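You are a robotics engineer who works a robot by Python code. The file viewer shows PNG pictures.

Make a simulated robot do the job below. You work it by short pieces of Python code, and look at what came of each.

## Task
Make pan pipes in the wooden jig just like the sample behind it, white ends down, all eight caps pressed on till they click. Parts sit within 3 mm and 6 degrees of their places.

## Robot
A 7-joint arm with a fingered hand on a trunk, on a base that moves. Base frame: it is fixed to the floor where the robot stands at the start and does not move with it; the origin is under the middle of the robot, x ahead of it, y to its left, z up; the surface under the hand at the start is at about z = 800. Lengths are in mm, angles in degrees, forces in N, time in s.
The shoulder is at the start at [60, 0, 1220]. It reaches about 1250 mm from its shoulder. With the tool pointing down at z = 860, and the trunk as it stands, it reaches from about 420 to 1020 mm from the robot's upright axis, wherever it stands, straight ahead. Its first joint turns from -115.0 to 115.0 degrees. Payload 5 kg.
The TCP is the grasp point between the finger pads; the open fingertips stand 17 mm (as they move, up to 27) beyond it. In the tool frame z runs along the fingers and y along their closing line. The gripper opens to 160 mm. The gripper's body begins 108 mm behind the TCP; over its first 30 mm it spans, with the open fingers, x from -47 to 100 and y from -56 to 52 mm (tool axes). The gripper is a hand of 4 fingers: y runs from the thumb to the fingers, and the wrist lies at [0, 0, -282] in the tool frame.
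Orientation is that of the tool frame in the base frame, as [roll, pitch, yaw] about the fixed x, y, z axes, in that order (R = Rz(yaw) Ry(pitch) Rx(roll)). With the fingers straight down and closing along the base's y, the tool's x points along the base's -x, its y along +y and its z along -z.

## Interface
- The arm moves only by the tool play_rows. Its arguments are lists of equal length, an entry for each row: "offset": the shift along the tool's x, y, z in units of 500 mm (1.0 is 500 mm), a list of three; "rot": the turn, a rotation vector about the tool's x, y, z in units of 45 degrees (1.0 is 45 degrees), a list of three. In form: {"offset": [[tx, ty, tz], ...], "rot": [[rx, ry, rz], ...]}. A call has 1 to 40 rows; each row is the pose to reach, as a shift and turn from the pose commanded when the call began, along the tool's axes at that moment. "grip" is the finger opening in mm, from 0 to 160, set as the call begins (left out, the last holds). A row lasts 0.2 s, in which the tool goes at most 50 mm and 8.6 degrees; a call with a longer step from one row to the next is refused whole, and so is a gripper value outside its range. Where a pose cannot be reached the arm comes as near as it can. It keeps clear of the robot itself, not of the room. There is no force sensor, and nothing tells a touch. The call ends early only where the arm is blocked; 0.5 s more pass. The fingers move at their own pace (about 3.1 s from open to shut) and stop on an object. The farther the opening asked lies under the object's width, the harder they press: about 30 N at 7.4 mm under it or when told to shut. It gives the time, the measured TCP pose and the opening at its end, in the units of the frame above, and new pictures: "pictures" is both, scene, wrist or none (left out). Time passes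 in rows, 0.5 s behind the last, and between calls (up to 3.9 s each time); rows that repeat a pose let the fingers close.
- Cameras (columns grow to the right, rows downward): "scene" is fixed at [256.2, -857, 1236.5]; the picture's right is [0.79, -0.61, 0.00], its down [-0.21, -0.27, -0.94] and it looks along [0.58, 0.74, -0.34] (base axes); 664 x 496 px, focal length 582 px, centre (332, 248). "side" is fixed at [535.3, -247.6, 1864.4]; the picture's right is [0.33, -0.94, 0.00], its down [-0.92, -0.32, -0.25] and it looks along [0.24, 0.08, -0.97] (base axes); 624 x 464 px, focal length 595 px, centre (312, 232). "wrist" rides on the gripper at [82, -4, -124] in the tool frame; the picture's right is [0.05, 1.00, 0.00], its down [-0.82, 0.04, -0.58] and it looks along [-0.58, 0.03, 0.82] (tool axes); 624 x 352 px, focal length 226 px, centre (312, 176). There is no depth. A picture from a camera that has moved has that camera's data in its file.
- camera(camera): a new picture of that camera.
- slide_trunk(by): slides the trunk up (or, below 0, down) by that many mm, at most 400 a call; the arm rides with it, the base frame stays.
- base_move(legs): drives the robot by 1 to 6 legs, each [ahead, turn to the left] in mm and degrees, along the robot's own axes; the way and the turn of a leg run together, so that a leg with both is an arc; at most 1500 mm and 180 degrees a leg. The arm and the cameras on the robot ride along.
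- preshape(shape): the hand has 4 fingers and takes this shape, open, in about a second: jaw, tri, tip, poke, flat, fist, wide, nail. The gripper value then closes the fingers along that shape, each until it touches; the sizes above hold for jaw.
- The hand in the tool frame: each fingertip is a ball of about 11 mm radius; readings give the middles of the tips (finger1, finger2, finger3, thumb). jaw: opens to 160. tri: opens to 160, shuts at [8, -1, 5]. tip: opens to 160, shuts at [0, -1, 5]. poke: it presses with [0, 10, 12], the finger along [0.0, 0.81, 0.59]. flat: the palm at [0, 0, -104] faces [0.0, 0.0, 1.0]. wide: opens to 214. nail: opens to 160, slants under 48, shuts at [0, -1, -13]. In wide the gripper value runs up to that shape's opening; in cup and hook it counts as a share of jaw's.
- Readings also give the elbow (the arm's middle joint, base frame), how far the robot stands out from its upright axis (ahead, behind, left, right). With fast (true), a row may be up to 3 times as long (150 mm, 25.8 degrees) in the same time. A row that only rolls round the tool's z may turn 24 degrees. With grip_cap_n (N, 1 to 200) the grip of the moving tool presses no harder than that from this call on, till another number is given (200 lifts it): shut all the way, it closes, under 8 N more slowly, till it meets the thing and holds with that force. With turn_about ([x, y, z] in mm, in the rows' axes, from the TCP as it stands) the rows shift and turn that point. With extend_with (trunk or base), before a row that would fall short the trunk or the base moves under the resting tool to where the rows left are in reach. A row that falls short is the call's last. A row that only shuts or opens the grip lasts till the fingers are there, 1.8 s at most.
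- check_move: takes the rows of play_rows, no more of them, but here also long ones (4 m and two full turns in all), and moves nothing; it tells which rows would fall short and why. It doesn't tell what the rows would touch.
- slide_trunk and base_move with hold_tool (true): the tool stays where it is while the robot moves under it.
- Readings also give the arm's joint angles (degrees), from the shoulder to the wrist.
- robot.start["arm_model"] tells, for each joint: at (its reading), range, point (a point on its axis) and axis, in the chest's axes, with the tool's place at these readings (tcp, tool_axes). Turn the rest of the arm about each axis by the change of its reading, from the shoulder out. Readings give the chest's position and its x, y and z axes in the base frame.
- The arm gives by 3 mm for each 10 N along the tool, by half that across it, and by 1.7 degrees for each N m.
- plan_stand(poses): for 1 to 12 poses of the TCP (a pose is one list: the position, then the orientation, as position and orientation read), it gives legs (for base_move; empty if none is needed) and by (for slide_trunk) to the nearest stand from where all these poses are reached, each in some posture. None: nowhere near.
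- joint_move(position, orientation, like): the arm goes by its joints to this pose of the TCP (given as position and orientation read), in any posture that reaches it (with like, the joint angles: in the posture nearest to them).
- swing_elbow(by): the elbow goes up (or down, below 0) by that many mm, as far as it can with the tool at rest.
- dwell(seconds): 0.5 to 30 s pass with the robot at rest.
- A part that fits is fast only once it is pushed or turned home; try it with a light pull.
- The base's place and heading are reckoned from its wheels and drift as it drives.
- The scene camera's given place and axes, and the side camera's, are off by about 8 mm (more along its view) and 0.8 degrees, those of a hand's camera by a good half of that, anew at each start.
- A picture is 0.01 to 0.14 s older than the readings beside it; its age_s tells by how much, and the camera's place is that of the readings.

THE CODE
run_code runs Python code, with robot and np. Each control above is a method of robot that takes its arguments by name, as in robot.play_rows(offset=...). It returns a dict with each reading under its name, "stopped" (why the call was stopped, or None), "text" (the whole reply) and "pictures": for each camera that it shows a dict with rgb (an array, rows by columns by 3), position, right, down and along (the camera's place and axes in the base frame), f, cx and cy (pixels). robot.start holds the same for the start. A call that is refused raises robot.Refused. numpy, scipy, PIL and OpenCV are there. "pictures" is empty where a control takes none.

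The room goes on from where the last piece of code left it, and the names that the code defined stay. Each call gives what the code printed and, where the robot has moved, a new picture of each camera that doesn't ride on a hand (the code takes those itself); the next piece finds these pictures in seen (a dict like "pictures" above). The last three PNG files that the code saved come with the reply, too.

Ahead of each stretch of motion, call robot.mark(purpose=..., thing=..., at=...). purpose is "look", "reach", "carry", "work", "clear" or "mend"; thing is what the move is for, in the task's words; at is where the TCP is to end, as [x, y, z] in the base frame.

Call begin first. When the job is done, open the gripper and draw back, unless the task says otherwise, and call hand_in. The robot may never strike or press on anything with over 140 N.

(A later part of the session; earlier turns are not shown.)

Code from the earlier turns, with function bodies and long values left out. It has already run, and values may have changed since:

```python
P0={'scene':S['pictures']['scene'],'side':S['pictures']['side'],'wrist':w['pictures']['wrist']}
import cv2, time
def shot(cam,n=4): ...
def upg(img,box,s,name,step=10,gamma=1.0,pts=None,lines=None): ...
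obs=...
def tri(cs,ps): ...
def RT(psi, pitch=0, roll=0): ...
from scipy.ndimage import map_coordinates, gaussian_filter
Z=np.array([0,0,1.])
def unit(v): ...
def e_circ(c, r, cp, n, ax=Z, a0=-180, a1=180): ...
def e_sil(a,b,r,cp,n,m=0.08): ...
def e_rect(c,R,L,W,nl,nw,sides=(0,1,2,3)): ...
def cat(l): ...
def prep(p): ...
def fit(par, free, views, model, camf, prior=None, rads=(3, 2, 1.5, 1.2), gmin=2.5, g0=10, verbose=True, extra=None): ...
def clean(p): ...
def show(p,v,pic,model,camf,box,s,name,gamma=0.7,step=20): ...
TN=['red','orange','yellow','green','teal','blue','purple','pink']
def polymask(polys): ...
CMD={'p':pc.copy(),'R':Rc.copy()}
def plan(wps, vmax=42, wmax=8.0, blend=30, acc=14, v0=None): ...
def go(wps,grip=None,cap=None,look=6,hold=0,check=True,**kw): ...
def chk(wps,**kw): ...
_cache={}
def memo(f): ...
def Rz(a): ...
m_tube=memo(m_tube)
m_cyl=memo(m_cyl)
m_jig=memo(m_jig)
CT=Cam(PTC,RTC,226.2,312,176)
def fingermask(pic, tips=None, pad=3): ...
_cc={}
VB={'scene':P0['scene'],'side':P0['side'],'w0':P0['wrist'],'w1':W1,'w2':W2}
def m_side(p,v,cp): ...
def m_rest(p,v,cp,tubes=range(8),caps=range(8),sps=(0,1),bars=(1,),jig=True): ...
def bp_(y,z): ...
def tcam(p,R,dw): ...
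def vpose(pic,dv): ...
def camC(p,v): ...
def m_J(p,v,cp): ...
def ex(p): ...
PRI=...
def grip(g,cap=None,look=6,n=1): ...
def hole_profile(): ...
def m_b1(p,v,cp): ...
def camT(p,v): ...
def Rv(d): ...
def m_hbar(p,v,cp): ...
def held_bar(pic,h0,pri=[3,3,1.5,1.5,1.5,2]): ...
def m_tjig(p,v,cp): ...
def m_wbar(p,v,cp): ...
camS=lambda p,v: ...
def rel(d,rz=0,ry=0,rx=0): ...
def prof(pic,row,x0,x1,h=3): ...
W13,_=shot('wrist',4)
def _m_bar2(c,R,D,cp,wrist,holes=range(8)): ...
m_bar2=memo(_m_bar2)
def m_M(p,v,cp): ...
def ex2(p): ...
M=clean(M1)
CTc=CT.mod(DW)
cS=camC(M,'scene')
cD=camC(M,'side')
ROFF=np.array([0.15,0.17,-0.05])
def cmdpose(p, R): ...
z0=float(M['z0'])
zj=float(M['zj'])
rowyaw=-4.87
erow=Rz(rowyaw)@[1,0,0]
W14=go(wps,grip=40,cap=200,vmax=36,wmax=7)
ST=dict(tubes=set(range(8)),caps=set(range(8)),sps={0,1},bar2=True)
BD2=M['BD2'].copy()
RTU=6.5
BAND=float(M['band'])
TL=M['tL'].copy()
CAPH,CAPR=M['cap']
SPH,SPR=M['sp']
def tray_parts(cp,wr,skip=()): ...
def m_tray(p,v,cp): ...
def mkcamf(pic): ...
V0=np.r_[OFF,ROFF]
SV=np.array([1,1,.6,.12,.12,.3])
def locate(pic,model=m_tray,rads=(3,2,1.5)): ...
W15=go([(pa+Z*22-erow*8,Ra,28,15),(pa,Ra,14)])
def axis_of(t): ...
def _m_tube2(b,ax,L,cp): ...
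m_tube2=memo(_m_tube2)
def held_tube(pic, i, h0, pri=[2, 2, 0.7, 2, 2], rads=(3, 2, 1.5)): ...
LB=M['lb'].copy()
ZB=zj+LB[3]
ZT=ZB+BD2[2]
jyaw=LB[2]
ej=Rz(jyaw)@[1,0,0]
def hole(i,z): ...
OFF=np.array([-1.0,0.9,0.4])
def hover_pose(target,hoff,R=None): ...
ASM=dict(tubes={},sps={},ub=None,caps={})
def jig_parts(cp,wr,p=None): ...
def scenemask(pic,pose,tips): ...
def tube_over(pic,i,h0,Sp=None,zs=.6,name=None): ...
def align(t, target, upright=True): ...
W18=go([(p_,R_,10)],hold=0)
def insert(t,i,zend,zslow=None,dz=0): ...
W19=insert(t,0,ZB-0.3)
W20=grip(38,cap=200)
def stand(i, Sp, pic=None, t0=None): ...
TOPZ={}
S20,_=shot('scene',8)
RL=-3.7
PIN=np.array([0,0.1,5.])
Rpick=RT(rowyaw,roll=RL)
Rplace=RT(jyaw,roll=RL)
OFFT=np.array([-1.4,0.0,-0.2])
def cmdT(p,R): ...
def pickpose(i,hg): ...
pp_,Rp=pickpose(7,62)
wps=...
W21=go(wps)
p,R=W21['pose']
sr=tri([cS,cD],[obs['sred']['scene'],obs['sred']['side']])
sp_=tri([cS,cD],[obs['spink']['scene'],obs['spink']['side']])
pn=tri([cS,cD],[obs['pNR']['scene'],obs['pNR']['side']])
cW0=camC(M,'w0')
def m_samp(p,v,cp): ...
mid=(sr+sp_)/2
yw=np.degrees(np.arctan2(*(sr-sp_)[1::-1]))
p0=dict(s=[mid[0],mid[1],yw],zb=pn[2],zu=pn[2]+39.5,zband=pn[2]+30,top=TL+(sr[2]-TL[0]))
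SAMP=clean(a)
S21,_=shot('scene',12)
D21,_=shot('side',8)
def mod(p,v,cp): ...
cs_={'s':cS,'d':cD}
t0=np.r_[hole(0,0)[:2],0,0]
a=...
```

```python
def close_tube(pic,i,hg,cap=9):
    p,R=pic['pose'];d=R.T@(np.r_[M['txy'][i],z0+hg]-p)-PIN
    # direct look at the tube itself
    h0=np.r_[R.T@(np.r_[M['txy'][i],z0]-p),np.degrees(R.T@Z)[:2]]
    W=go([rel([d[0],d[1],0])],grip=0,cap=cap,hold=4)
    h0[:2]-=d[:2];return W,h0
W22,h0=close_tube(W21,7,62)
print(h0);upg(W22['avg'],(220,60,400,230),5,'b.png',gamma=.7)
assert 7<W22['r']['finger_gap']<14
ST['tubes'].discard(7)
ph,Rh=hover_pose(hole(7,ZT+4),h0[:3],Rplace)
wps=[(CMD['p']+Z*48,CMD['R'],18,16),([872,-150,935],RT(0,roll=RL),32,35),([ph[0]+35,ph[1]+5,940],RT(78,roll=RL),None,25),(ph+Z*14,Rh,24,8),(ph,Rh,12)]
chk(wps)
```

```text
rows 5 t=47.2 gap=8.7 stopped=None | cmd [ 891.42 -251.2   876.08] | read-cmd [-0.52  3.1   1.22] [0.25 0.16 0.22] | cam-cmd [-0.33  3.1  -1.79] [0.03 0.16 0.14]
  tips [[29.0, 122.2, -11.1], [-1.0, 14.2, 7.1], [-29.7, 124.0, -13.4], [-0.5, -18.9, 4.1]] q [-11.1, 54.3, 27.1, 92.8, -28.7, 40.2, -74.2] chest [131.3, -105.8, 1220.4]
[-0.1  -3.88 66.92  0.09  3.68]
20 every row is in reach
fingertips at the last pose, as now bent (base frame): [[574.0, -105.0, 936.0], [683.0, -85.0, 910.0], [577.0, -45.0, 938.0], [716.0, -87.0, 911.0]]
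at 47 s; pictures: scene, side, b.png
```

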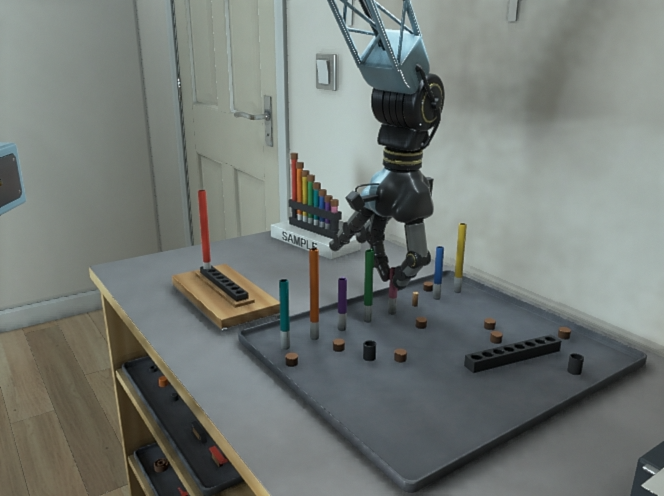

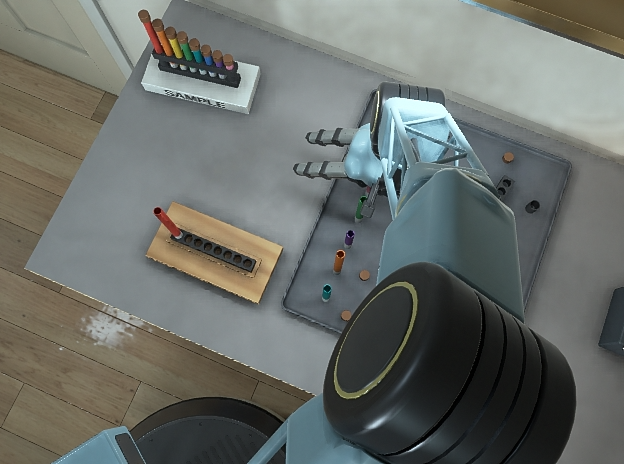

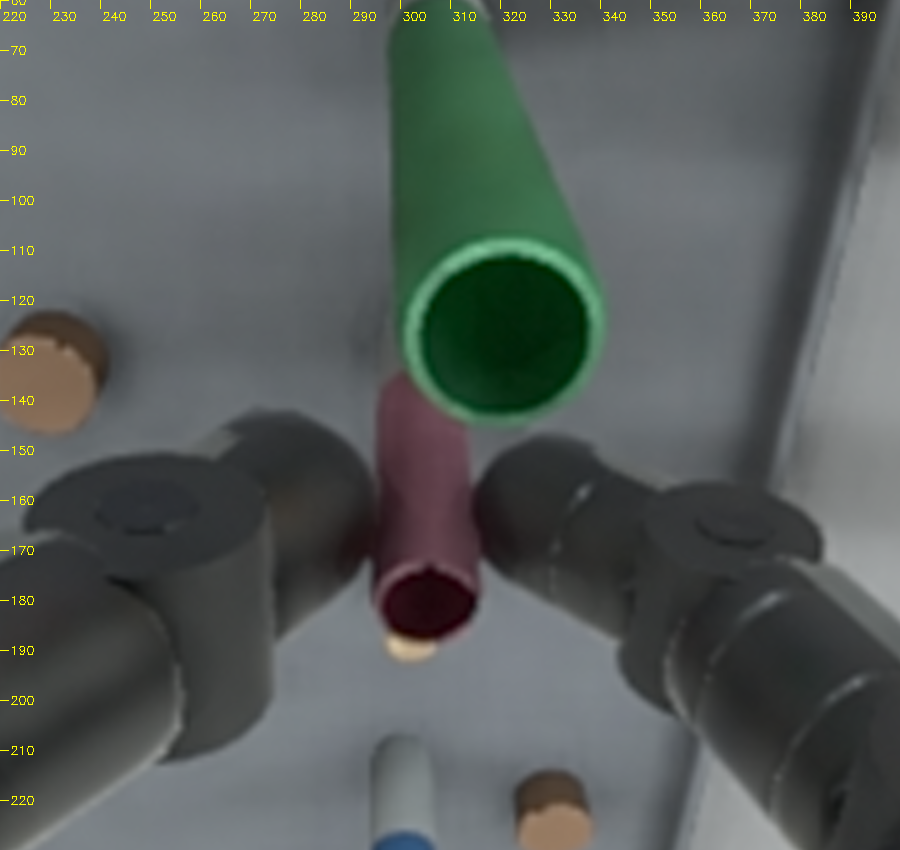

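```python
def hand_spheres(tips,held=None):
    out=[]
    for i,t in enumerate(tips):
        t=np.array(t,float)
        if i==3: chs=[[(t,13),(t+[0,-14,-22],16),(np.array([0,min(t[1]-40,-60),-50]),19),(np.array([0,-40,-105]),19)]]
        elif t[1]>97: chs=[[(np.array([t[0],y,z]),12),(np.array([t[0],40,-105]),16)] for y,z in[(126,-15),(100,2)]]
        else: chs=[[(t,11),(t+[0,20,-14],13),(np.array([t[0],max(t[1]+42,55),-45]),15),(np.array([t[0],38,-105]),15)]]
        for ch in chs:
            for (a,ra),(b,rb) in zip(ch[:-1],ch[1:]):
                for s in np.linspace(0,1,8): out.append([*(a+s*(b-a)),ra+s*(rb-ra),i])
    for x in(-25,0,25):
        for y in(-30,0,30): out.append([x,y,-128,25,4])
    out+=[[82,-4,-128,20,5],[55,-4,-130,12,5]]
    if held is not None:
        a,b,r=held
        for s in np.linspace(0,1,16): out.append([*(np.array(a)+s*(np.array(b)-np.array(a))),r,6])
    return np.array(out)
def obstacles():
    o={}
    for i in range(8):
        b=np.r_[M['txy'][i],z0]
        if i in ST['tubes']: o['tray '+TN[i]]=(b,b+Z*(TL[i]-3),7)
        else: o['peg '+TN[i]]=(b,b+Z*20,4.5)
    for i in ST['caps']: b=np.r_[M['cxy'][i],z0+4];o['cap%d'%i]=(b,b+Z*.1,9)
    for i in ST['sps']: b=np.r_[M['sxy'][i],z0];o['sp%d'%i]=(b,b+Z*15,9.5)
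    if ST['bar2']: b=np.r_[M['bar'][1][:2],z0+6];e=Rz(M['bar'][1][2])@[70,0,0];o['bar2']=(b-e,b+e,13)
    for i in ASM['tubes']: o['jig '+TN[i]]=(hole(i,ZB),hole(i,ZB+TL[i]-3),9 if i in ASM['caps'] else 7)
    if ASM['ub'] is not None: o['ub']=(hole(0,ZB+46),hole(7,ZB+46),13)
    for i in range(8): b=np.r_[SAMP['s'][:2],835]+Rz(SAMP['s'][2])@[19*(3.5-i),0,0];o['sample%d'%i]=(b,np.r_[b[:2],SAMP['top'][i]],12)
    return o
HN=['f1','f2','f3','thumb','palm','cam','held']
def clear(wps,tips,held=None,skip=(),top=4,**kw):
    off,rot,_,_=plan(wps,**kw);off=np.vstack([[0,0,0],off])*500;rot=np.vstack([[0,0,0],rot])*45;hs=hand_spheres(tips,held);res={}
    for k in np.arange(0,len(off)-1+1e-6,0.25):
        i=min(int(k),len(off)-2);f=k-i;p=CMD['p']+OFF+CMD['R']@(off[i]*(1-f)+off[i+1]*f);R=CMD['R']@Rv(rot[i]*(1-f)+rot[i+1]*f)
        P=p+hs[:,:3]@R.T
        for n,(a,b,r) in obstacles().items():
            if n in skip: continue
            d=b-a;s=np.clip((P-a)@d/(d@d),0,1);ds=np.linalg.norm(P-a-s[:,None]*d,axis=1)-r-hs[:,3];j=ds.argmin()
            if ds[j]<res.get(n,(1e9,))[0]: res[n]=(round(float(ds[j]),1),HN[int(hs[j,4])],float(k))
        wd=(1128+0.065*(P[:,1]+250)-P[:,0]-hs[:,3]);j=wd.argmin()
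        if wd[j]<res.get('wall',(1e9,))[0]: res['wall']=(round(float(wd[j]),1),HN[int(hs[j,4])],float(k))
    print('rows',len(off)-1,sorted(res.items(),key=lambda x:x[1][0])[:top]);return min(v[0] for v in res.values())
wps=[(CMD['p']+Z*48,CMD['R'],18,16),([878,-165,935],RT(4,roll=RL),32,30),([800,-125,940],RT(66,roll=RL),None,35),(ph+Z*24,Rh,30,14),(ph,Rh,12)]
c=clear(wps,W22['r']['fingertips'],held=(h0[:3]-[0,0,4],h0[:3]-[0,-5,76],6.5),skip=('peg pink',))
assert c>8
robot.mark(purpose='carry',thing='pink tube',at=list(ph-Z*20))
W23=go(wps)
a=held_tube(W23,7,h0,pri=[2,2,.5,2,2],rads=(4,3,2,1.5))
t=tube_over(W23,7,a['h'])
```

```text
rows 20 [('tray green', (24.7, 'thumb', 4.25)), ('peg red', (41.1, 'held', 1.25)), ('cap3', (48.4, 'held', 0.0)), ('tray orange', (63.7, 'cam', 0.0))]
rows 20 t=51.7 gap=8.3 stopped=None | cmd [697.94 -86.67 915.03] | read-cmd [-0.04  1.07  1.37] [ 0.04  0.08 -0.04] | cam-cmd [0.31 2.65 1.17] [ 0.1  -0.08 -0.08]
  tips [[29.8, 106.0, 0.0], [0.0, 12.7, 6.6], [-30.0, 98.1, 3.6], [0.0, -18.1, 4.0]] q [-8.8, 45.1, 45.2, 122.2, -51.7, 38.9, -123.7] chest [131.2, -105.8, 1220.4]
{'w': (60, 0.42)}
held tube [-0.98 -4.75 66.69 -0.11  3.08] [0.2  0.16 0.47 0.22 0.21]
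{'w': (287, 0.25), 's': (261, 0.23)}
true-cmd [-1.27  1.47  0.43  0.15 -0.15 -0.12] held [-0.94 -4.15 66.49 -0.02  2.65] sd [0.16 0.14 0.27 0.18 0.2 ]
bottom rel hole (along,across,up from lower bar top) [ 1.42 -0.34  4.44] lean [-0.01 -0.73]
at 52 s; pictures: scene, side, a.png
```

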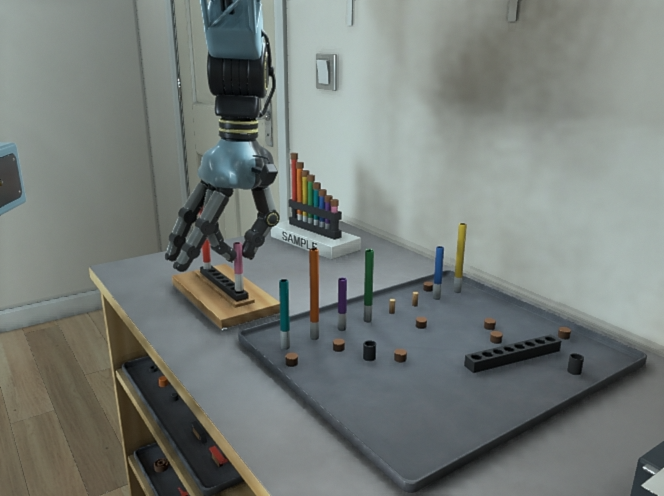

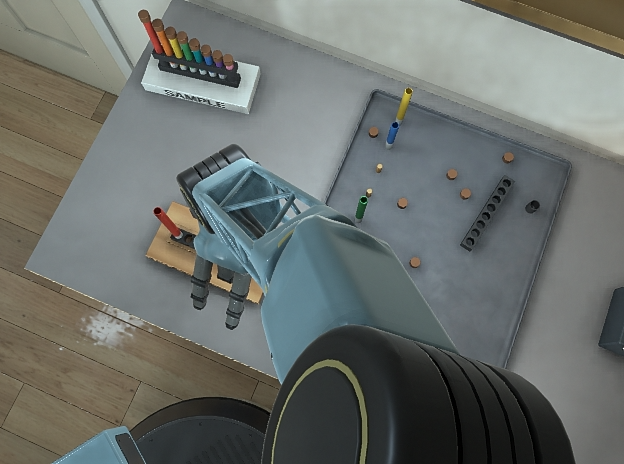

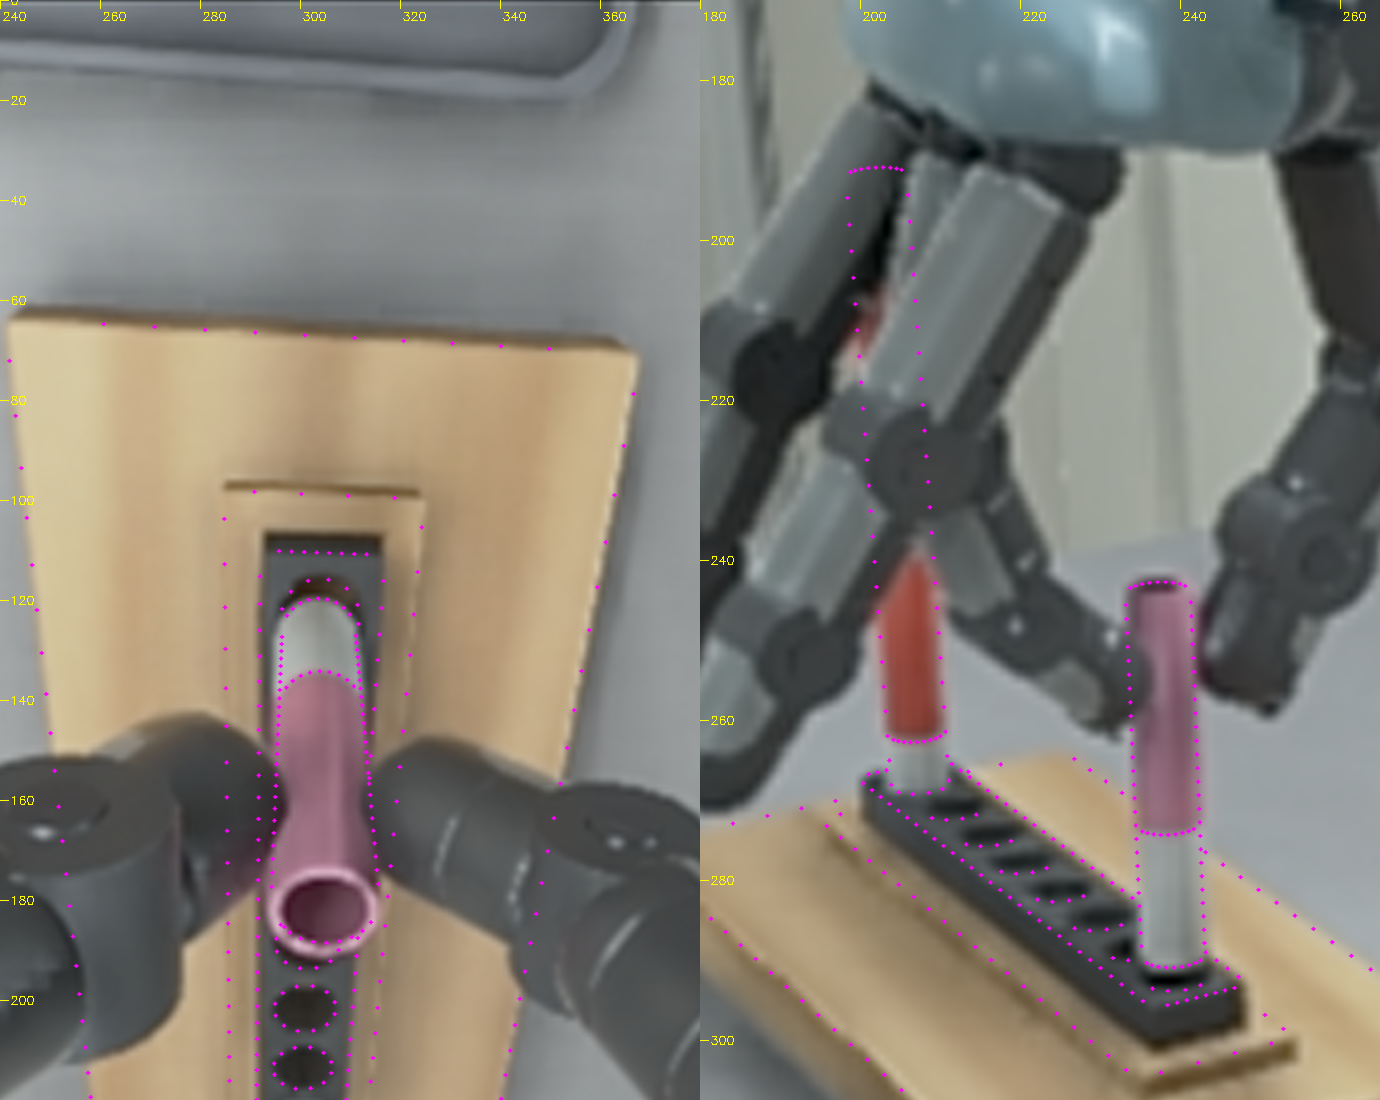

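```python
def _m_tube2(b,ax,L,cp):
    b=np.asarray(b,float);t=b+ax*L;near=np.linalg.norm(cp-t)<330
    l=[e_sil(b,t,RTU,cp,26,0.03),e_circ(b,RTU,cp,9,ax,-65,65),e_circ(b+ax*BAND,RTU,cp,9,ax,-60,60)]
    if near: l+=[e_circ(t+ax*.5,RTU,cp,10,ax,100,260),e_circ(t+ax*.5,5.3,cp,10,ax,-80,80)]
    else: l+=[e_circ(t,RTU,cp,10,ax,115,245),e_circ(t,RTU,cp,10,ax,115,245)]
    return l,[('cyl',b,t,RTU)]
_cache.clear();m_tube2=memo(_m_tube2)
def energy(pic,c,Xs,T):
    pp=c.proj(Xs);t=unit(c.proj(Xs+0.1*T)-pp+1e-12);nn=np.c_[-t[:,1],t[:,0]];sm=prep(pic)
    f=lambda q:np.stack([map_coordinates(sm[...,k],[q[:,1]-.5,q[:,0]-.5],order=1,mode='nearest') for k in range(3)],-1)
    return np.sqrt(np.sqrt(((f(pp+.6*nn)-f(pp-.6*nn))**2).mean(1))).mean()
def tube_init(pic,i,h0):
    # coarse search: pinch offset and lean about the pinch
    best=None;zb=h0[2]
    for dx in np.arange(-2,2.1,1.):
      for dy in np.arange(-2,1.1,.5):
        for lx in np.arange(-3,3.1,1.):
          for ly in np.arange(0,6.1,.75):
            ax=axis_of([lx,ly])*[1,1,-1];b=np.array([dx,dy,5.])+ax*(zb-5)/ax[2]
            l,_=_m_tube2(b,ax,TL[i],CTc.pos);e=energy(pic,CTc,*cat(l))
            if best is None or e>best[0]: best=(e,np.r_[b,lx,ly])
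    return best[1]
t_=time.time();h1=tube_init(W23,7,h0);print(h1,time.time()-t_)
t=tube_over(W23,7,h1)
```

```text
[ 0.16 -4.74 66.92 -2.    3.  ] 1.5179948806762695
{'w': (294, 0.24), 's': (271, 0.23)}
true-cmd [-1.23  1.41  0.24  0.21 -0.13 -0.11] held [-0.41 -4.18 66.28 -1.5   2.59] sd [0.18 0.13 0.25 0.16 0.12]
bottom rel hole (along,across,up from lower bar top) [ 0.89 -0.41  4.46] lean [ 1.41 -0.81]
at 52 s; pictures: a.png
```

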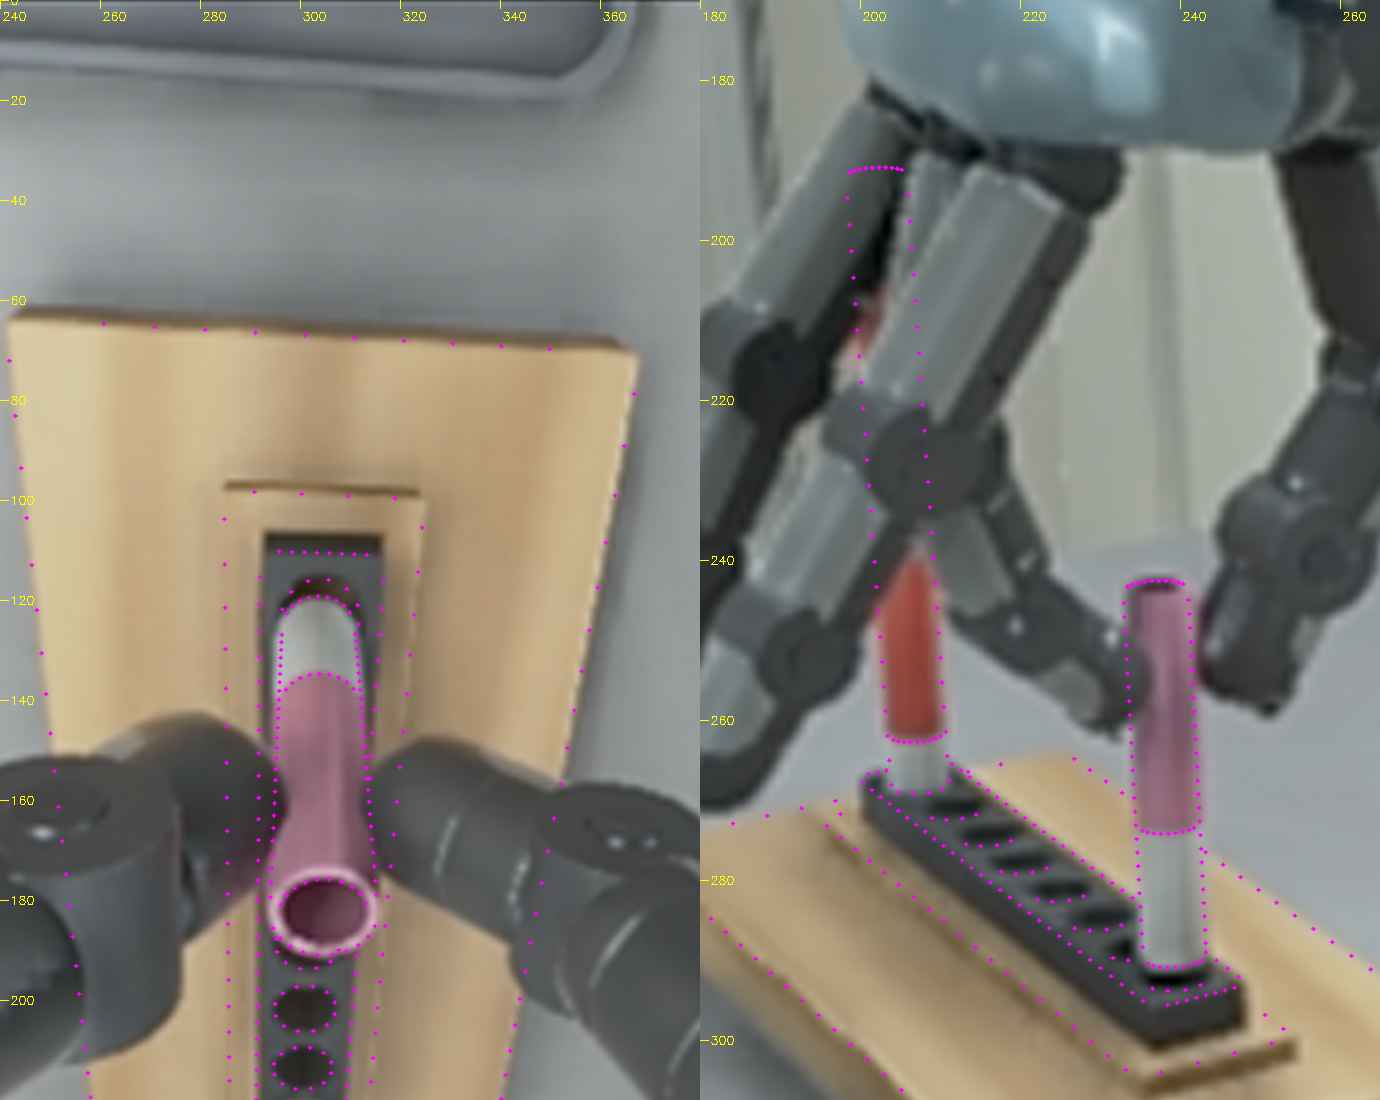

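```python
def insert(t,i,zend,zin=None):
    zin=t['b'][2]-1.5 if zin is None else zin
    p1,R1=align(t,hole(i,zin));p2=p1+Z*(zend-zin)
    return go([(p1,R1,6,0.3),(p1-Z*6,R1,4,0),(p2,R1,10)])
W24=insert(t,7,ZB+0.9)
t=tube_over(W24,7,t['h'],zs=1.5)
```

```text
rows 5 t=53.2 gap=8.3 stopped=None | cmd [696.38 -89.07 894.79] | read-cmd [-1.98  1.57  2.11] [-0.05  0.3  -0.04] | cam-cmd [0.13 3.3  1.39] [0.14 0.23 0.04]
  tips [[29.8, 106.0, 0.0], [0.0, 12.7, 6.6], [-30.0, 98.1, 3.6], [0.0, -18.1, 4.0]] q [-8.9, 46.5, 43.5, 122.8, -54.0, 35.7, -122.9] chest [131.3, -105.8, 1220.4]
{'w': (277, 0.21), 's': (210, 0.23)}
true-cmd [-1.6   1.47  0.95  0.3   0.13  0.01] held [ 0.98 -4.12 65.36 -2.08  2.52] sd [0.23 0.17 0.27 0.21 0.16]
bottom rel hole (along,across,up from lower bar top) [ -1.3    0.7  -14.15] lean [ 0.51 -0.34]
at 53 s; pictures: scene, side, a.png
```

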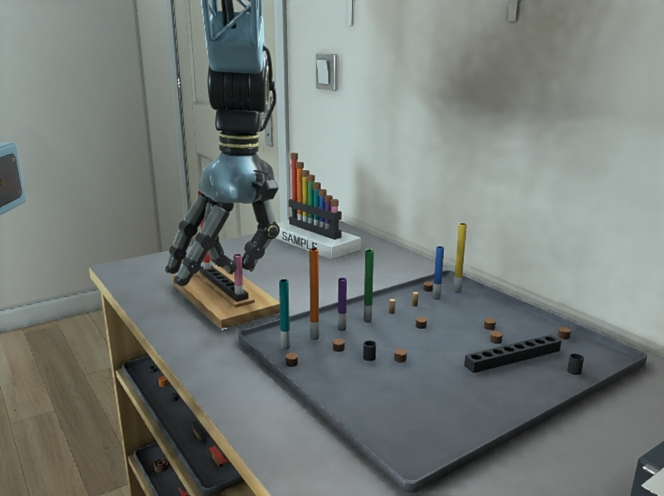

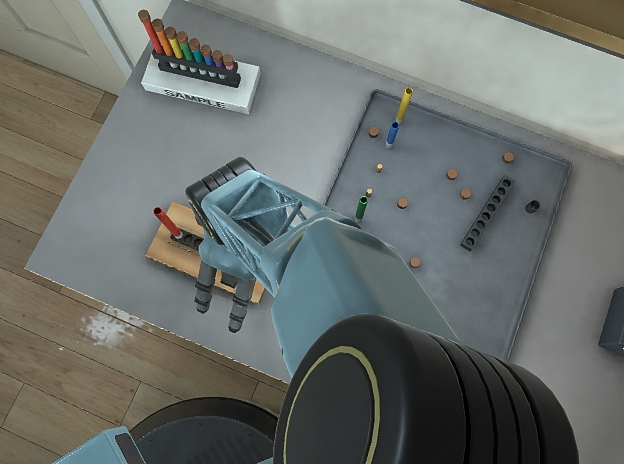

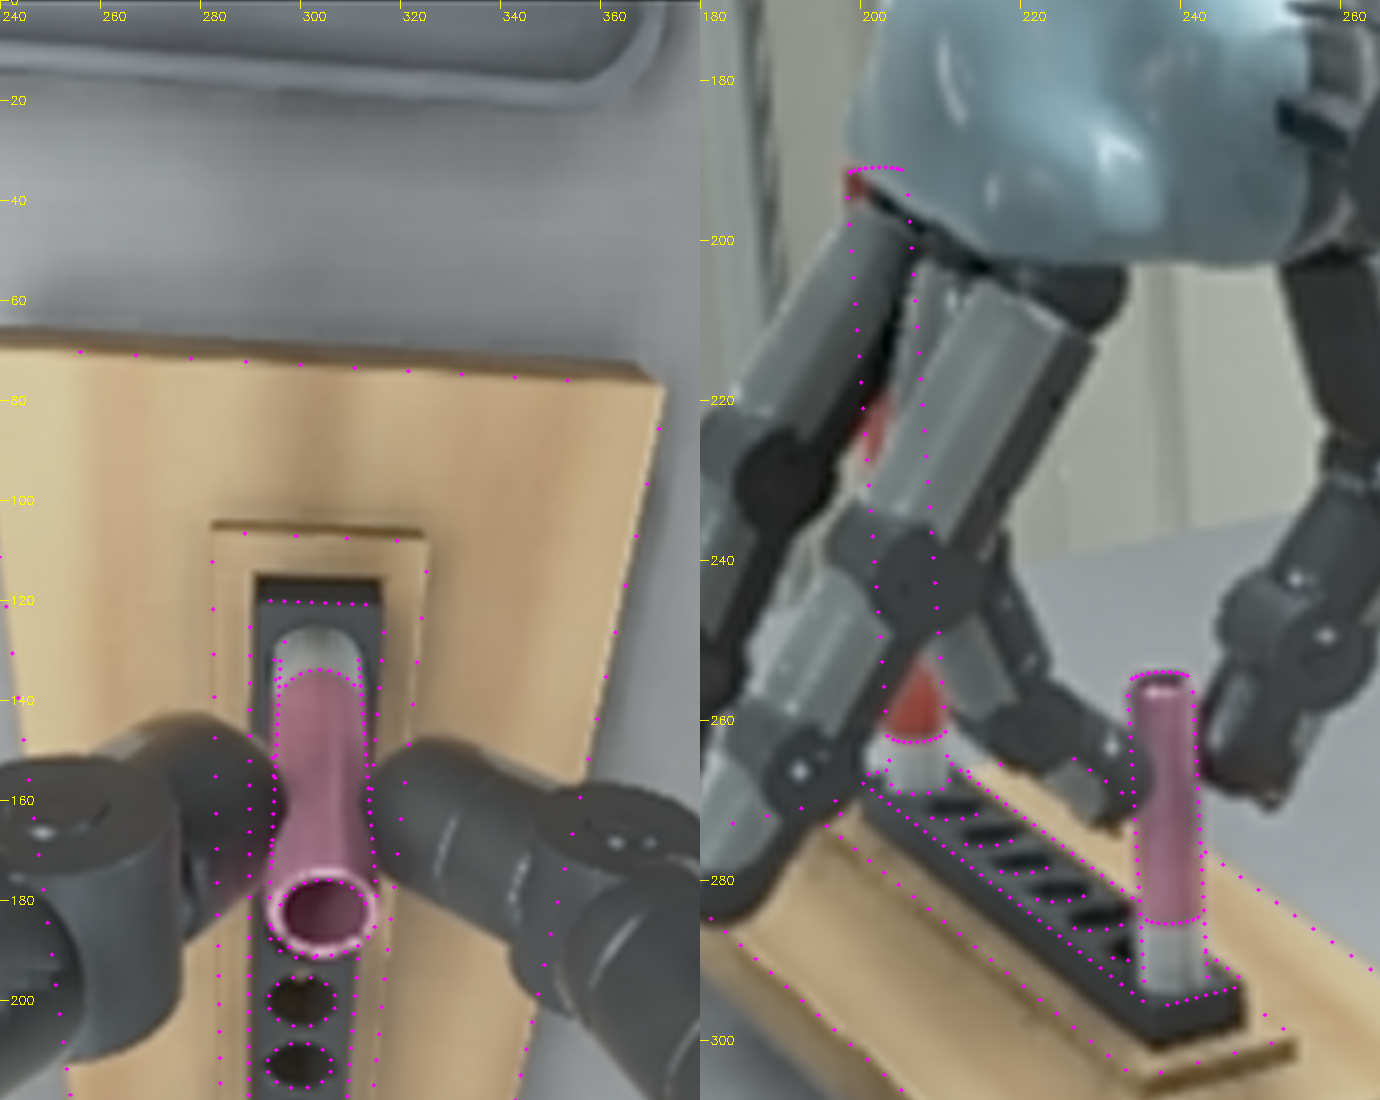

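```python
robot.mark(purpose='clear',thing='pink tube',at=list(CMD['p']))
W25=grip(36,cap=200)
S25,_=shot('scene',8);a,mod,cf=stand(7,S25,W25)
PIN=np.array([0.4,-0.4,5.]);OFFT=np.array([-1.0,0.6,0.])
Rs=RT(86,roll=RL);ps,Rsc=cmdT(np.r_[M['sxy'][0],z0+18]-Rs@PIN,Rs)
wps=[(CMD['p']+Z*95,CMD['R'],32,45),([750,-315,1000],Rsc,None,50),(ps+Z*30,Rsc,36,5),(ps,Rsc,14)]
chk(wps);c=clear(wps,W25['r']['fingertips'],top=6)
```

```text
t=54.8 gap=36.9 stopped=None | cmd [696.38 -89.07 894.79] | read-cmd [-1.68  1.67  2.11] [-0.05  0.3  -0.04] | cam-cmd [0.3  3.39 1.39] [0.14 0.25 0.03]
  tips [[29.8, 123.0, -13.2], [0.2, 27.8, 6.2], [-30.6, 123.9, -14.2], [-0.2, -30.7, 4.6]] q [-8.9, 46.5, 43.5, 122.8, -53.9, 35.7, -123.0] chest [131.3, -105.8, 1220.3]
{'s': (217, 0.22), 'w': (333, 0.27)}
pink foot rel hole [ -0.64   0.4  -16.54] lean [0.96 0.32] top z 907.6167824593268
16 every row is in reach
fingertips at the last pose, as now bent (base frame): [[637.0, -355.0, 854.0], [733.0, -331.0, 829.0], [640.0, -295.0, 855.0], [791.0, -335.0, 827.0]]
rows 16 [('sp0', (7.8, 'thumb', 16.0)), ('jig pink', (9.6, 'thumb', 0.0)), ('cap2', (10.0, 'thumb', 16.0)), ('cap0', (10.1, 'f3', 16.0)), ('tray orange', (26.6, 'thumb', 7.25)), ('cap1', (29.5, 'f2', 16.0))]
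at 55 s; pictures: scene, side
```

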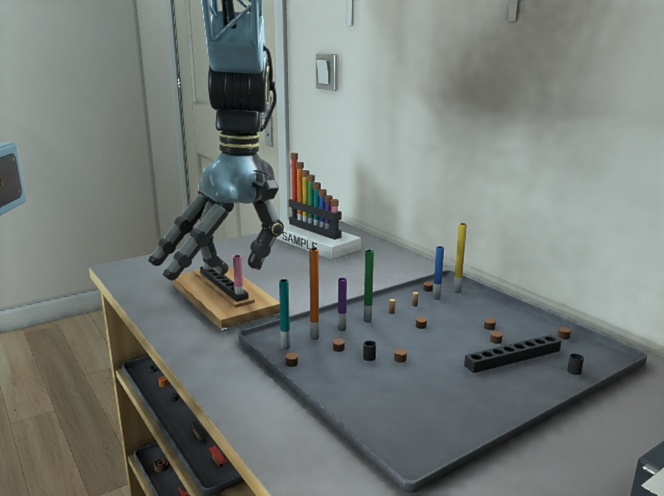

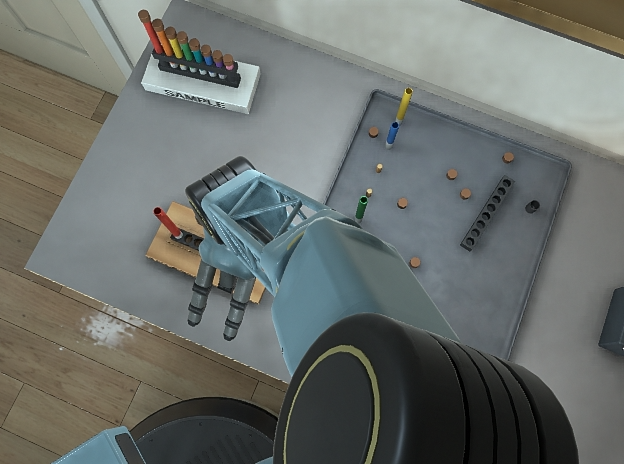

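```python
robot.mark(purpose='reach',thing='first spacer',at=list(ps))
W26=go(wps)
a=locate(W26)
def _m_sp(b,ax,cp):
    b=np.asarray(b,float);t=b+ax*SPH;near=np.linalg.norm(cp-t)<330
    l=[e_sil(b,t,SPR,cp,8,0.12),e_circ(b,SPR,cp,10,ax,-70,70),e_circ(t,SPR,cp,16,ax)]
    return l,[('cyl',b,t,SPR)]
m_sp=memo(_m_sp)
def held_cyl(pic,h0,mfun,pri=[2,2,.5,.2,.2],rads=(3,2,1.5),pad=0):
    pic['mask']=fingermask(pic,pad=pad)
    def mod(p,v,cp):
        h=p['h'];l,s=mfun(h[:3],axis_of(h[3:])*[1,1,-1],cp);return (*cat(l),s)
    a=fit({'h':h0},['h'],{'w':pic},mod,camT,{'h':(h0,pri)},rads=rads);print('in tool',a['h'],a['_sd']['h']);a['_mod']=mod;return a
def h_from_map(pic,xy):
    p,R=pic['pose'];return np.r_[R.T@(np.r_[xy,z0]-p),np.degrees(R.T@Z)[:2]]
h0=h_from_map(W26,M['sxy'][0]);print('map',h0)
a=held_cyl(W26,h0,m_sp)
show(a,'w',W26,a['_mod'],camT,(240,110,380,210),9,'a.png',gamma=.5)
```

```text
rows 16 t=58.4 gap=36.9 stopped=None | cmd [ 761.75 -334.25  831.95] | read-cmd [-1.35  1.25  1.15] [ 0.05  0.18 -0.05] | cam-cmd [-0.36  2.18 -1.15] [-0.12  0.13 -0.01]
  tips [[29.8, 123.0, -13.2], [-0.1, 29.2, 6.7], [-30.6, 123.9, -14.2], [-0.2, -30.7, 4.6]] q [8.4, 57.8, 40.0, 107.3, -57.3, 42.2, -148.5] chest [131.3, -105.9, 1220.5]
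{'w': (203, 0.26)}
true-cmd [-2.93  2.68 -0.19 -0.07  0.24 -0.02] [0.05 0.09 0.14 0.07 0.03 0.03]
map [ 2.25 -3.64 22.65  0.22  3.75]
{'w': (42, 0.15)}
in tool [ 2.09 -4.21 22.49  0.29  3.72] [0.23 0.07 0.4  0.18 0.18]
at 58 s; pictures: scene, side, a.png
```

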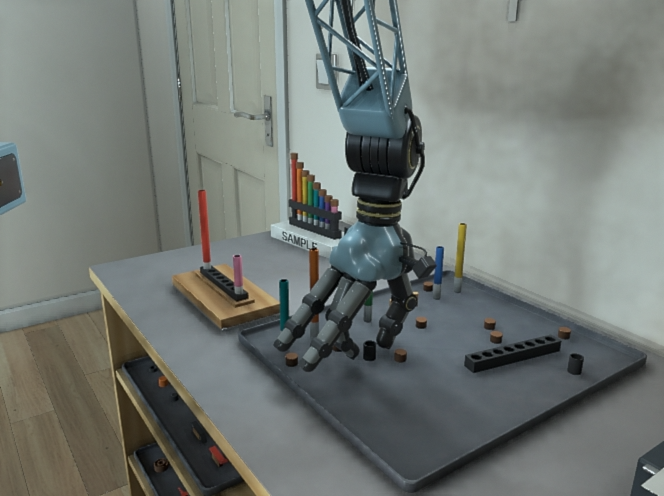

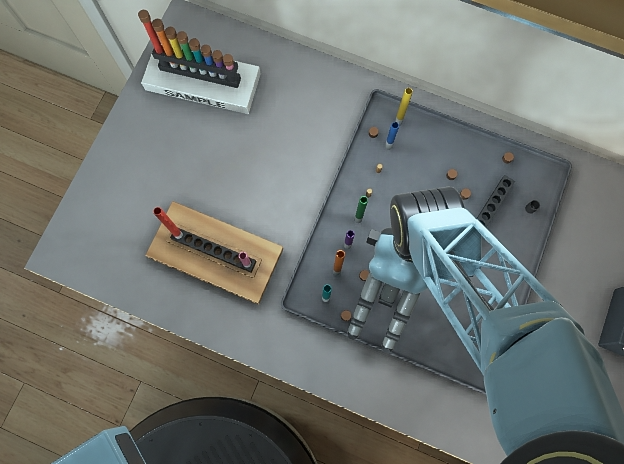

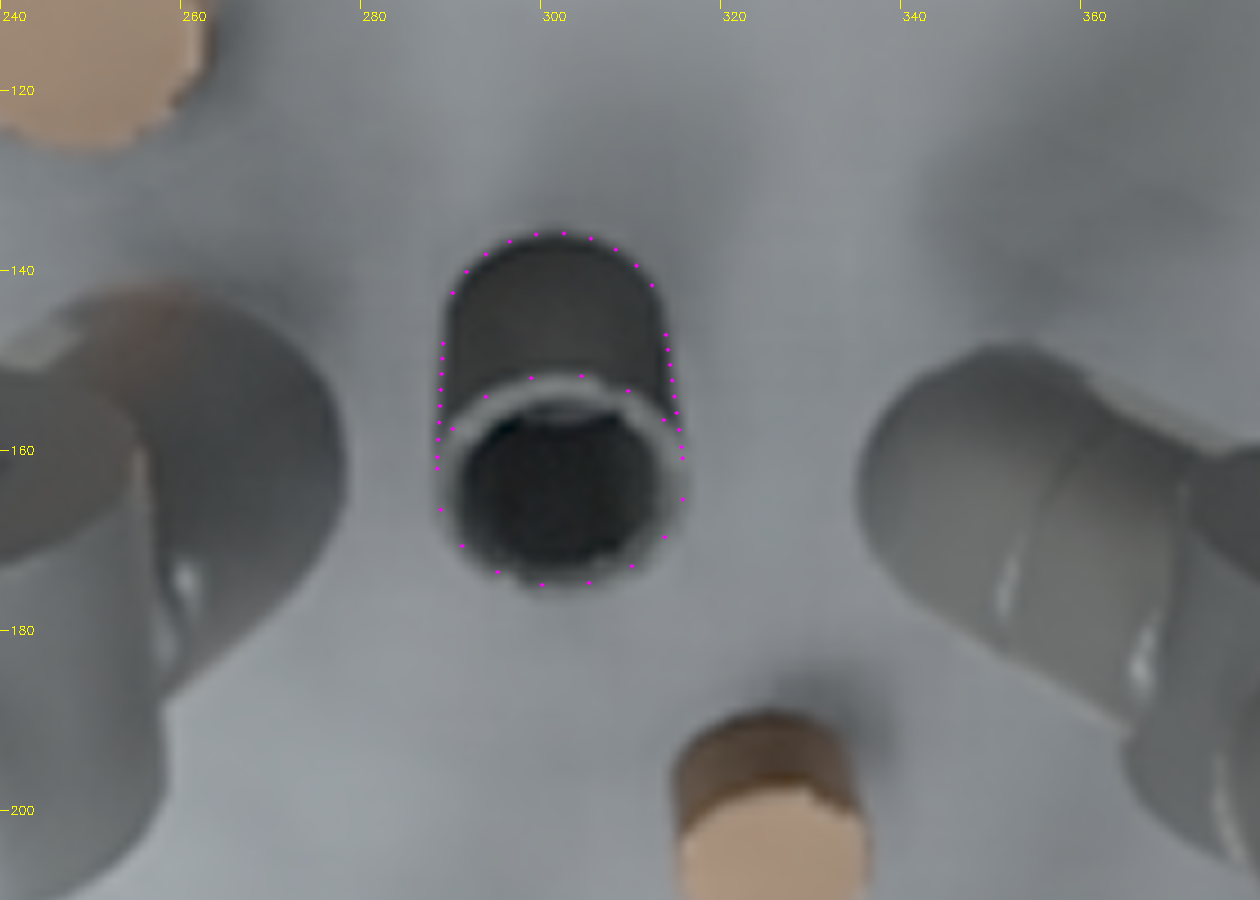

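```python
new={'w14':W14,'w15':W15,'w21':W21,'w26':W26,'w18':W18,'w20':W20,'w25':W25}
for k in('w18','w20'): new[k]['mask']=fingermask(new[k],pad=2)|polymask([[(292,110),(316,110),(340,352),(290,352)]])
W25['mask']=fingermask(W25,pad=2)|polymask([[(290,122),(318,122),(320,195),(288,195)],[(285,225),(320,225),(320,352),(280,352)]])
VC={k:v for k,v in VB.items()};VC.update(new);VB.update(new)
N={k:np.array(v) for k,v in M.items() if k!='b'}
for k,v in new.items(): N['v'+k]=v.get('v',V0).copy()
N['vw20']=W19['v'].copy();N['vw25']=W24['v'].copy()
gone={'w21':(0,),'w26':(0,7)}
def m_N(p,v,cp):
    l=[];s=[];z0=float(p['z0']);wr=v[0]=='w'
    def add(a): l.extend(a[0]);s.extend(a[1])
    if v not in('w8','w11','w12','w13','w18','w20','w25'):
        for i in range(8):
            if i not in gone.get(v,()): add(m_tube([*p['txy'][i],z0],Z,p['tL'][i],float(p['rt']),cp,band=float(p['band'])))
        for i in range(8): add(m_cyl([*p['cxy'][i],z0],Z,p['cap'][0],p['cap'][1],cp))
        for i in range(2): add(m_cyl([*p['sxy'][i],z0],Z,p['sp'][0],p['sp'][1],cp))
        add(m_bar2([*p['bar'][1][:2],z0],Rz(p['bar'][1][2]),p['BD2'],cp,wr))
    if v in('scene','side','w0','w1','w2'): add(m_bar2([*p['bar'][0][:2],z0],Rz(p['bar'][0][2]),p['BD2'],cp,wr))
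    if v in('w5','w6'): add(m_bar2([*p['b1'][:2],z0],Rz(p['b1'][2]),p['BD2'],cp,wr))
    late=v in('w11','w12','w13','S13','w18','w20','w25','w26')
    if late: add(m_bar2([*p['lb'][:2],float(p['zj'])+p['lb'][3]],Rz(p['lb'][2]),p['BD2'],cp,wr))
    if v not in('w14','w15','w21','w2','w3','w4','w5','w6'): add(m_jig(p['jig'],p['zj'],p['JD'],inner=not late))
    if late: s.append(('box',np.r_[p['jig'][:2],float(p['zj'])+2.8],Rz(p['jig'][2]),[84.5,17.5,2.8]))
    if v=='w8': s.append(('box',np.array([707.6,-20.3,855]),Rz(84.9),[79,12.5,9]))
    return (*cat(l),s)
_cc.clear();fr=list(N);t_=time.time()
N1=fit(N,fr,VC,m_N,camC,PRI,rads=(1.5,1.2),extra=ex2);print(time.time()-t_)
for k in fr: print(k,N1[k].round(2).tolist(), N1['_sd'][k].round(2).tolist() if k in('dw','z0') else '')
print(CT.mod(N1['dw']).pos,CTc.pos)
```

```text
{'scene': (919, 0.2), 'side': (918, 0.2), 'w0': (716, 0.21), 'w1': (585, 0.23), 'w2': (530, 0.22), 'w3': (342, 0.21), 'w4': (286, 0.27), 'w5': (500, 0.26), 'w6': (464, 0.22), 'w8': (41, 0.19), 'w11': (235, 0.19), 'w12': (237, 0.22), 'w13': (261, 0.2), 'S13': (831, 0.2), 'w14': (405, 0.2), 'w15': (362, 0.19), 'w21': (373, 0.18), 'w26': (265, 0.2), 'w18': (131, 0.22), 'w20': (126, 0.22), 'w25': (128, 0.16)}
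75.20927262306213
dscene [12.02, -0.12, 5.37, -0.05, -0.6, -0.25] 
dside [4.22, -2.77, 5.15, -0.08, -0.12, -0.68] 
dw [2.86, 1.07, 4.89, -0.01, 0.01, -0.65] [0.26, 0.86, 1.25, 0.05, 0.07, 0.08]
z0 806.61 1.58
txy [[944.21, -253.22], [737.32, -236.24], [1047.18, -261.85], [840.8, -244.61], [685.5, -232.01], [995.61, -257.62], [788.96, -240.52], [892.39, -248.94]] 
tL [161.11, 144.46, 127.88, 120.25, 106.45, 94.8, 83.22, 79.13] 
rt 6.62 
band 29.65 
cxy [[666.42, -275.07], [744.51, -285.06], [794.21, -364.14], [894.1, -313.06], [1012.11, -222.96], [976.0, -384.9], [947.11, -418.12], [1040.67, -476.49]] 
cap [11.88, 8.72] 
sxy [[762.39, -333.2], [958.63, -539.7]] 
sp [22.5, 9.0] 
bar [[743.45, -435.32, -4.74], [923.52, -465.28, -16.14]] 
jig [702.2, -18.19, 85.08] 
zj 823.94 
JD [219.16, 109.22, 6.86, 157.6, 23.97, 169.8, 35.97] 
dw0 [-4.26, -2.63, 1.19, -0.07, 0.37, -0.59] 
vw1 [-0.05, 0.3, 1.35, -0.04, 0.21, 0.18] 
vw2 [-1.84, 1.37, 0.06, 0.25, 0.2, -0.04] 
vw3 [-1.52, 1.04, 0.19, 0.16, 0.17, -0.24] 
vw4 [-1.33, 1.2, 1.28, 0.05, 0.05, 0.23] 
vw5 [-0.85, 1.29, 1.49, 0.07, 0.04, -0.03] 
b1 [725.08, -467.5, -7.39] 
vw6 [-1.56, 1.61, 0.85, 0.06, 0.07, 0.26] 
BD2 [155.83, 21.87, 16.9, 18.96, 7.03, 0.3] 
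lb [702.45, -18.15, 85.17, 1.27] 
vw8 [-0.79, 0.18, 0.45, 0.06, 0.14, 0.04] 
vw11 [-0.52, 1.15, 0.61, 0.13, 0.25, -0.07] 
vw12 [-1.13, 1.76, 0.86, 0.14, 0.12, -0.19] 
vw13 [-1.01, 1.78, 0.64, 0.16, 0.21, -0.18] 
vw14 [-1.63, 1.24, 0.91, 0.11, 0.22, -0.11] 
vw15 [-1.46, 0.99, -0.37, -0.06, 0.09, -0.05] 
vw21 [-0.61, 1.73, 0.21, 0.04, 0.25, 0.03] 
vw26 [-1.87, 1.75, 0.24, -0.19, 0.17, 0.03] 
vw18 [-1.38, 0.85, 1.19, 0.05, 0.01, -0.06] 
vw20 [-1.39, 0.94, 0.55, 0.13, 0.07, 0.06] 
vw25 [-0.7, 1.64, 1.34, 0.16, 0.13, -0.05] 
[  78.45   -0.55 -120.62] [  79.75   -0.27 -122.66]
at 58 s; pictures: none, as the robot has not moved
```

```python
Mold=M;M=clean(N1);DW=M['dw'].copy();CTc=CT.mod(DW);cS=camC(M,'scene');cD=camC(M,'side');_cc.clear();_cache.clear()
z0=float(M['z0']);zj=float(M['zj']);BD2=M['BD2'].copy();JD=M['JD'].copy();BAND=float(M['band']);TL=Mold['tL']*1.004;CAPH,CAPR=M['cap'];SPH,SPR=22.6,8.9
LB=M['lb'].copy();ZB=zj+LB[3];ZT=ZB+BD2[2];jyaw=LB[2];Rjig=RT(jyaw);ej=Rz(jyaw)@[1,0,0];rowyaw=-4.72;erow=Rz(rowyaw)@[1,0,0]
OFF=np.array([-1.1,1.3,0.75]);OFFT=np.array([-1.4,1.3,0.3]);ROFF=np.array([0.09,0.14,0.]);V0=np.r_[-1.2,1.3,0.6,ROFF];SV=np.array([.8,.8,.6,.12,.12,.25])
Rpick=RT(rowyaw,roll=RL);Rplace=RT(jyaw,roll=RL);PIN=np.array([0,-0.6,5.])
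ASM['tubes']={0:np.r_[hole(0,0)[:2],0,0],7:np.r_[hole(7,0)[:2],0,0]}
a=locate(W26);h0=h_from_map(W26,M['sxy'][0]);a=held_cyl(W26,h0,m_sp);h=a['h']
def pinch_pt(h,hg): return h[:3]+axis_of(h[3:])*[1,1,-1]*hg
d=pinch_pt(h,17.5)-PIN;print(d)
W27=go([rel(d)],grip=0,cap=9,hold=4)
h[:3]-=d;a=held_cyl(W27,h,m_sp,pri=[2,2,.5,2,2])
show(a,'w',W27,a['_mod'],camT,(240,110,380,210),9,'a.png',gamma=.5)
```

```text
{'w': (203, 0.2)}
true-cmd [-1.87  1.8   0.24 -0.11  0.19  0.01] [0.05 0.08 0.13 0.06 0.03 0.02]
{'w': (42, 0.14)}
in tool [ 0.55 -4.25 25.23  0.3   3.67] [0.22 0.07 0.4  0.18 0.18]
[ 0.65 -2.53  2.76]
rows 5 t=59.9 gap=13.7 stopped=None | cmd [ 764.06 -335.06  829.04] | read-cmd [-1.46  0.26  1.46] [-0.16  0.09 -0.05] | cam-cmd [ 0.25  1.08 -1.14] [0.02 0.16 0.07]
  tips [[30.1, 122.1, -11.9], [-0.5, 15.2, 5.4], [-29.6, 123.3, -13.6], [-0.7, -21.3, 3.6]] q [8.3, 58.2, 39.9, 106.9, -57.4, 42.2, -148.7] chest [131.2, -105.9, 1220.5]
{'w': (24, 0.12)}
in tool [-0.58 -1.94 22.56  0.26  2.62] [0.24 0.13 0.44 0.48 0.68]
at 60 s; pictures: scene, side, a.png
```

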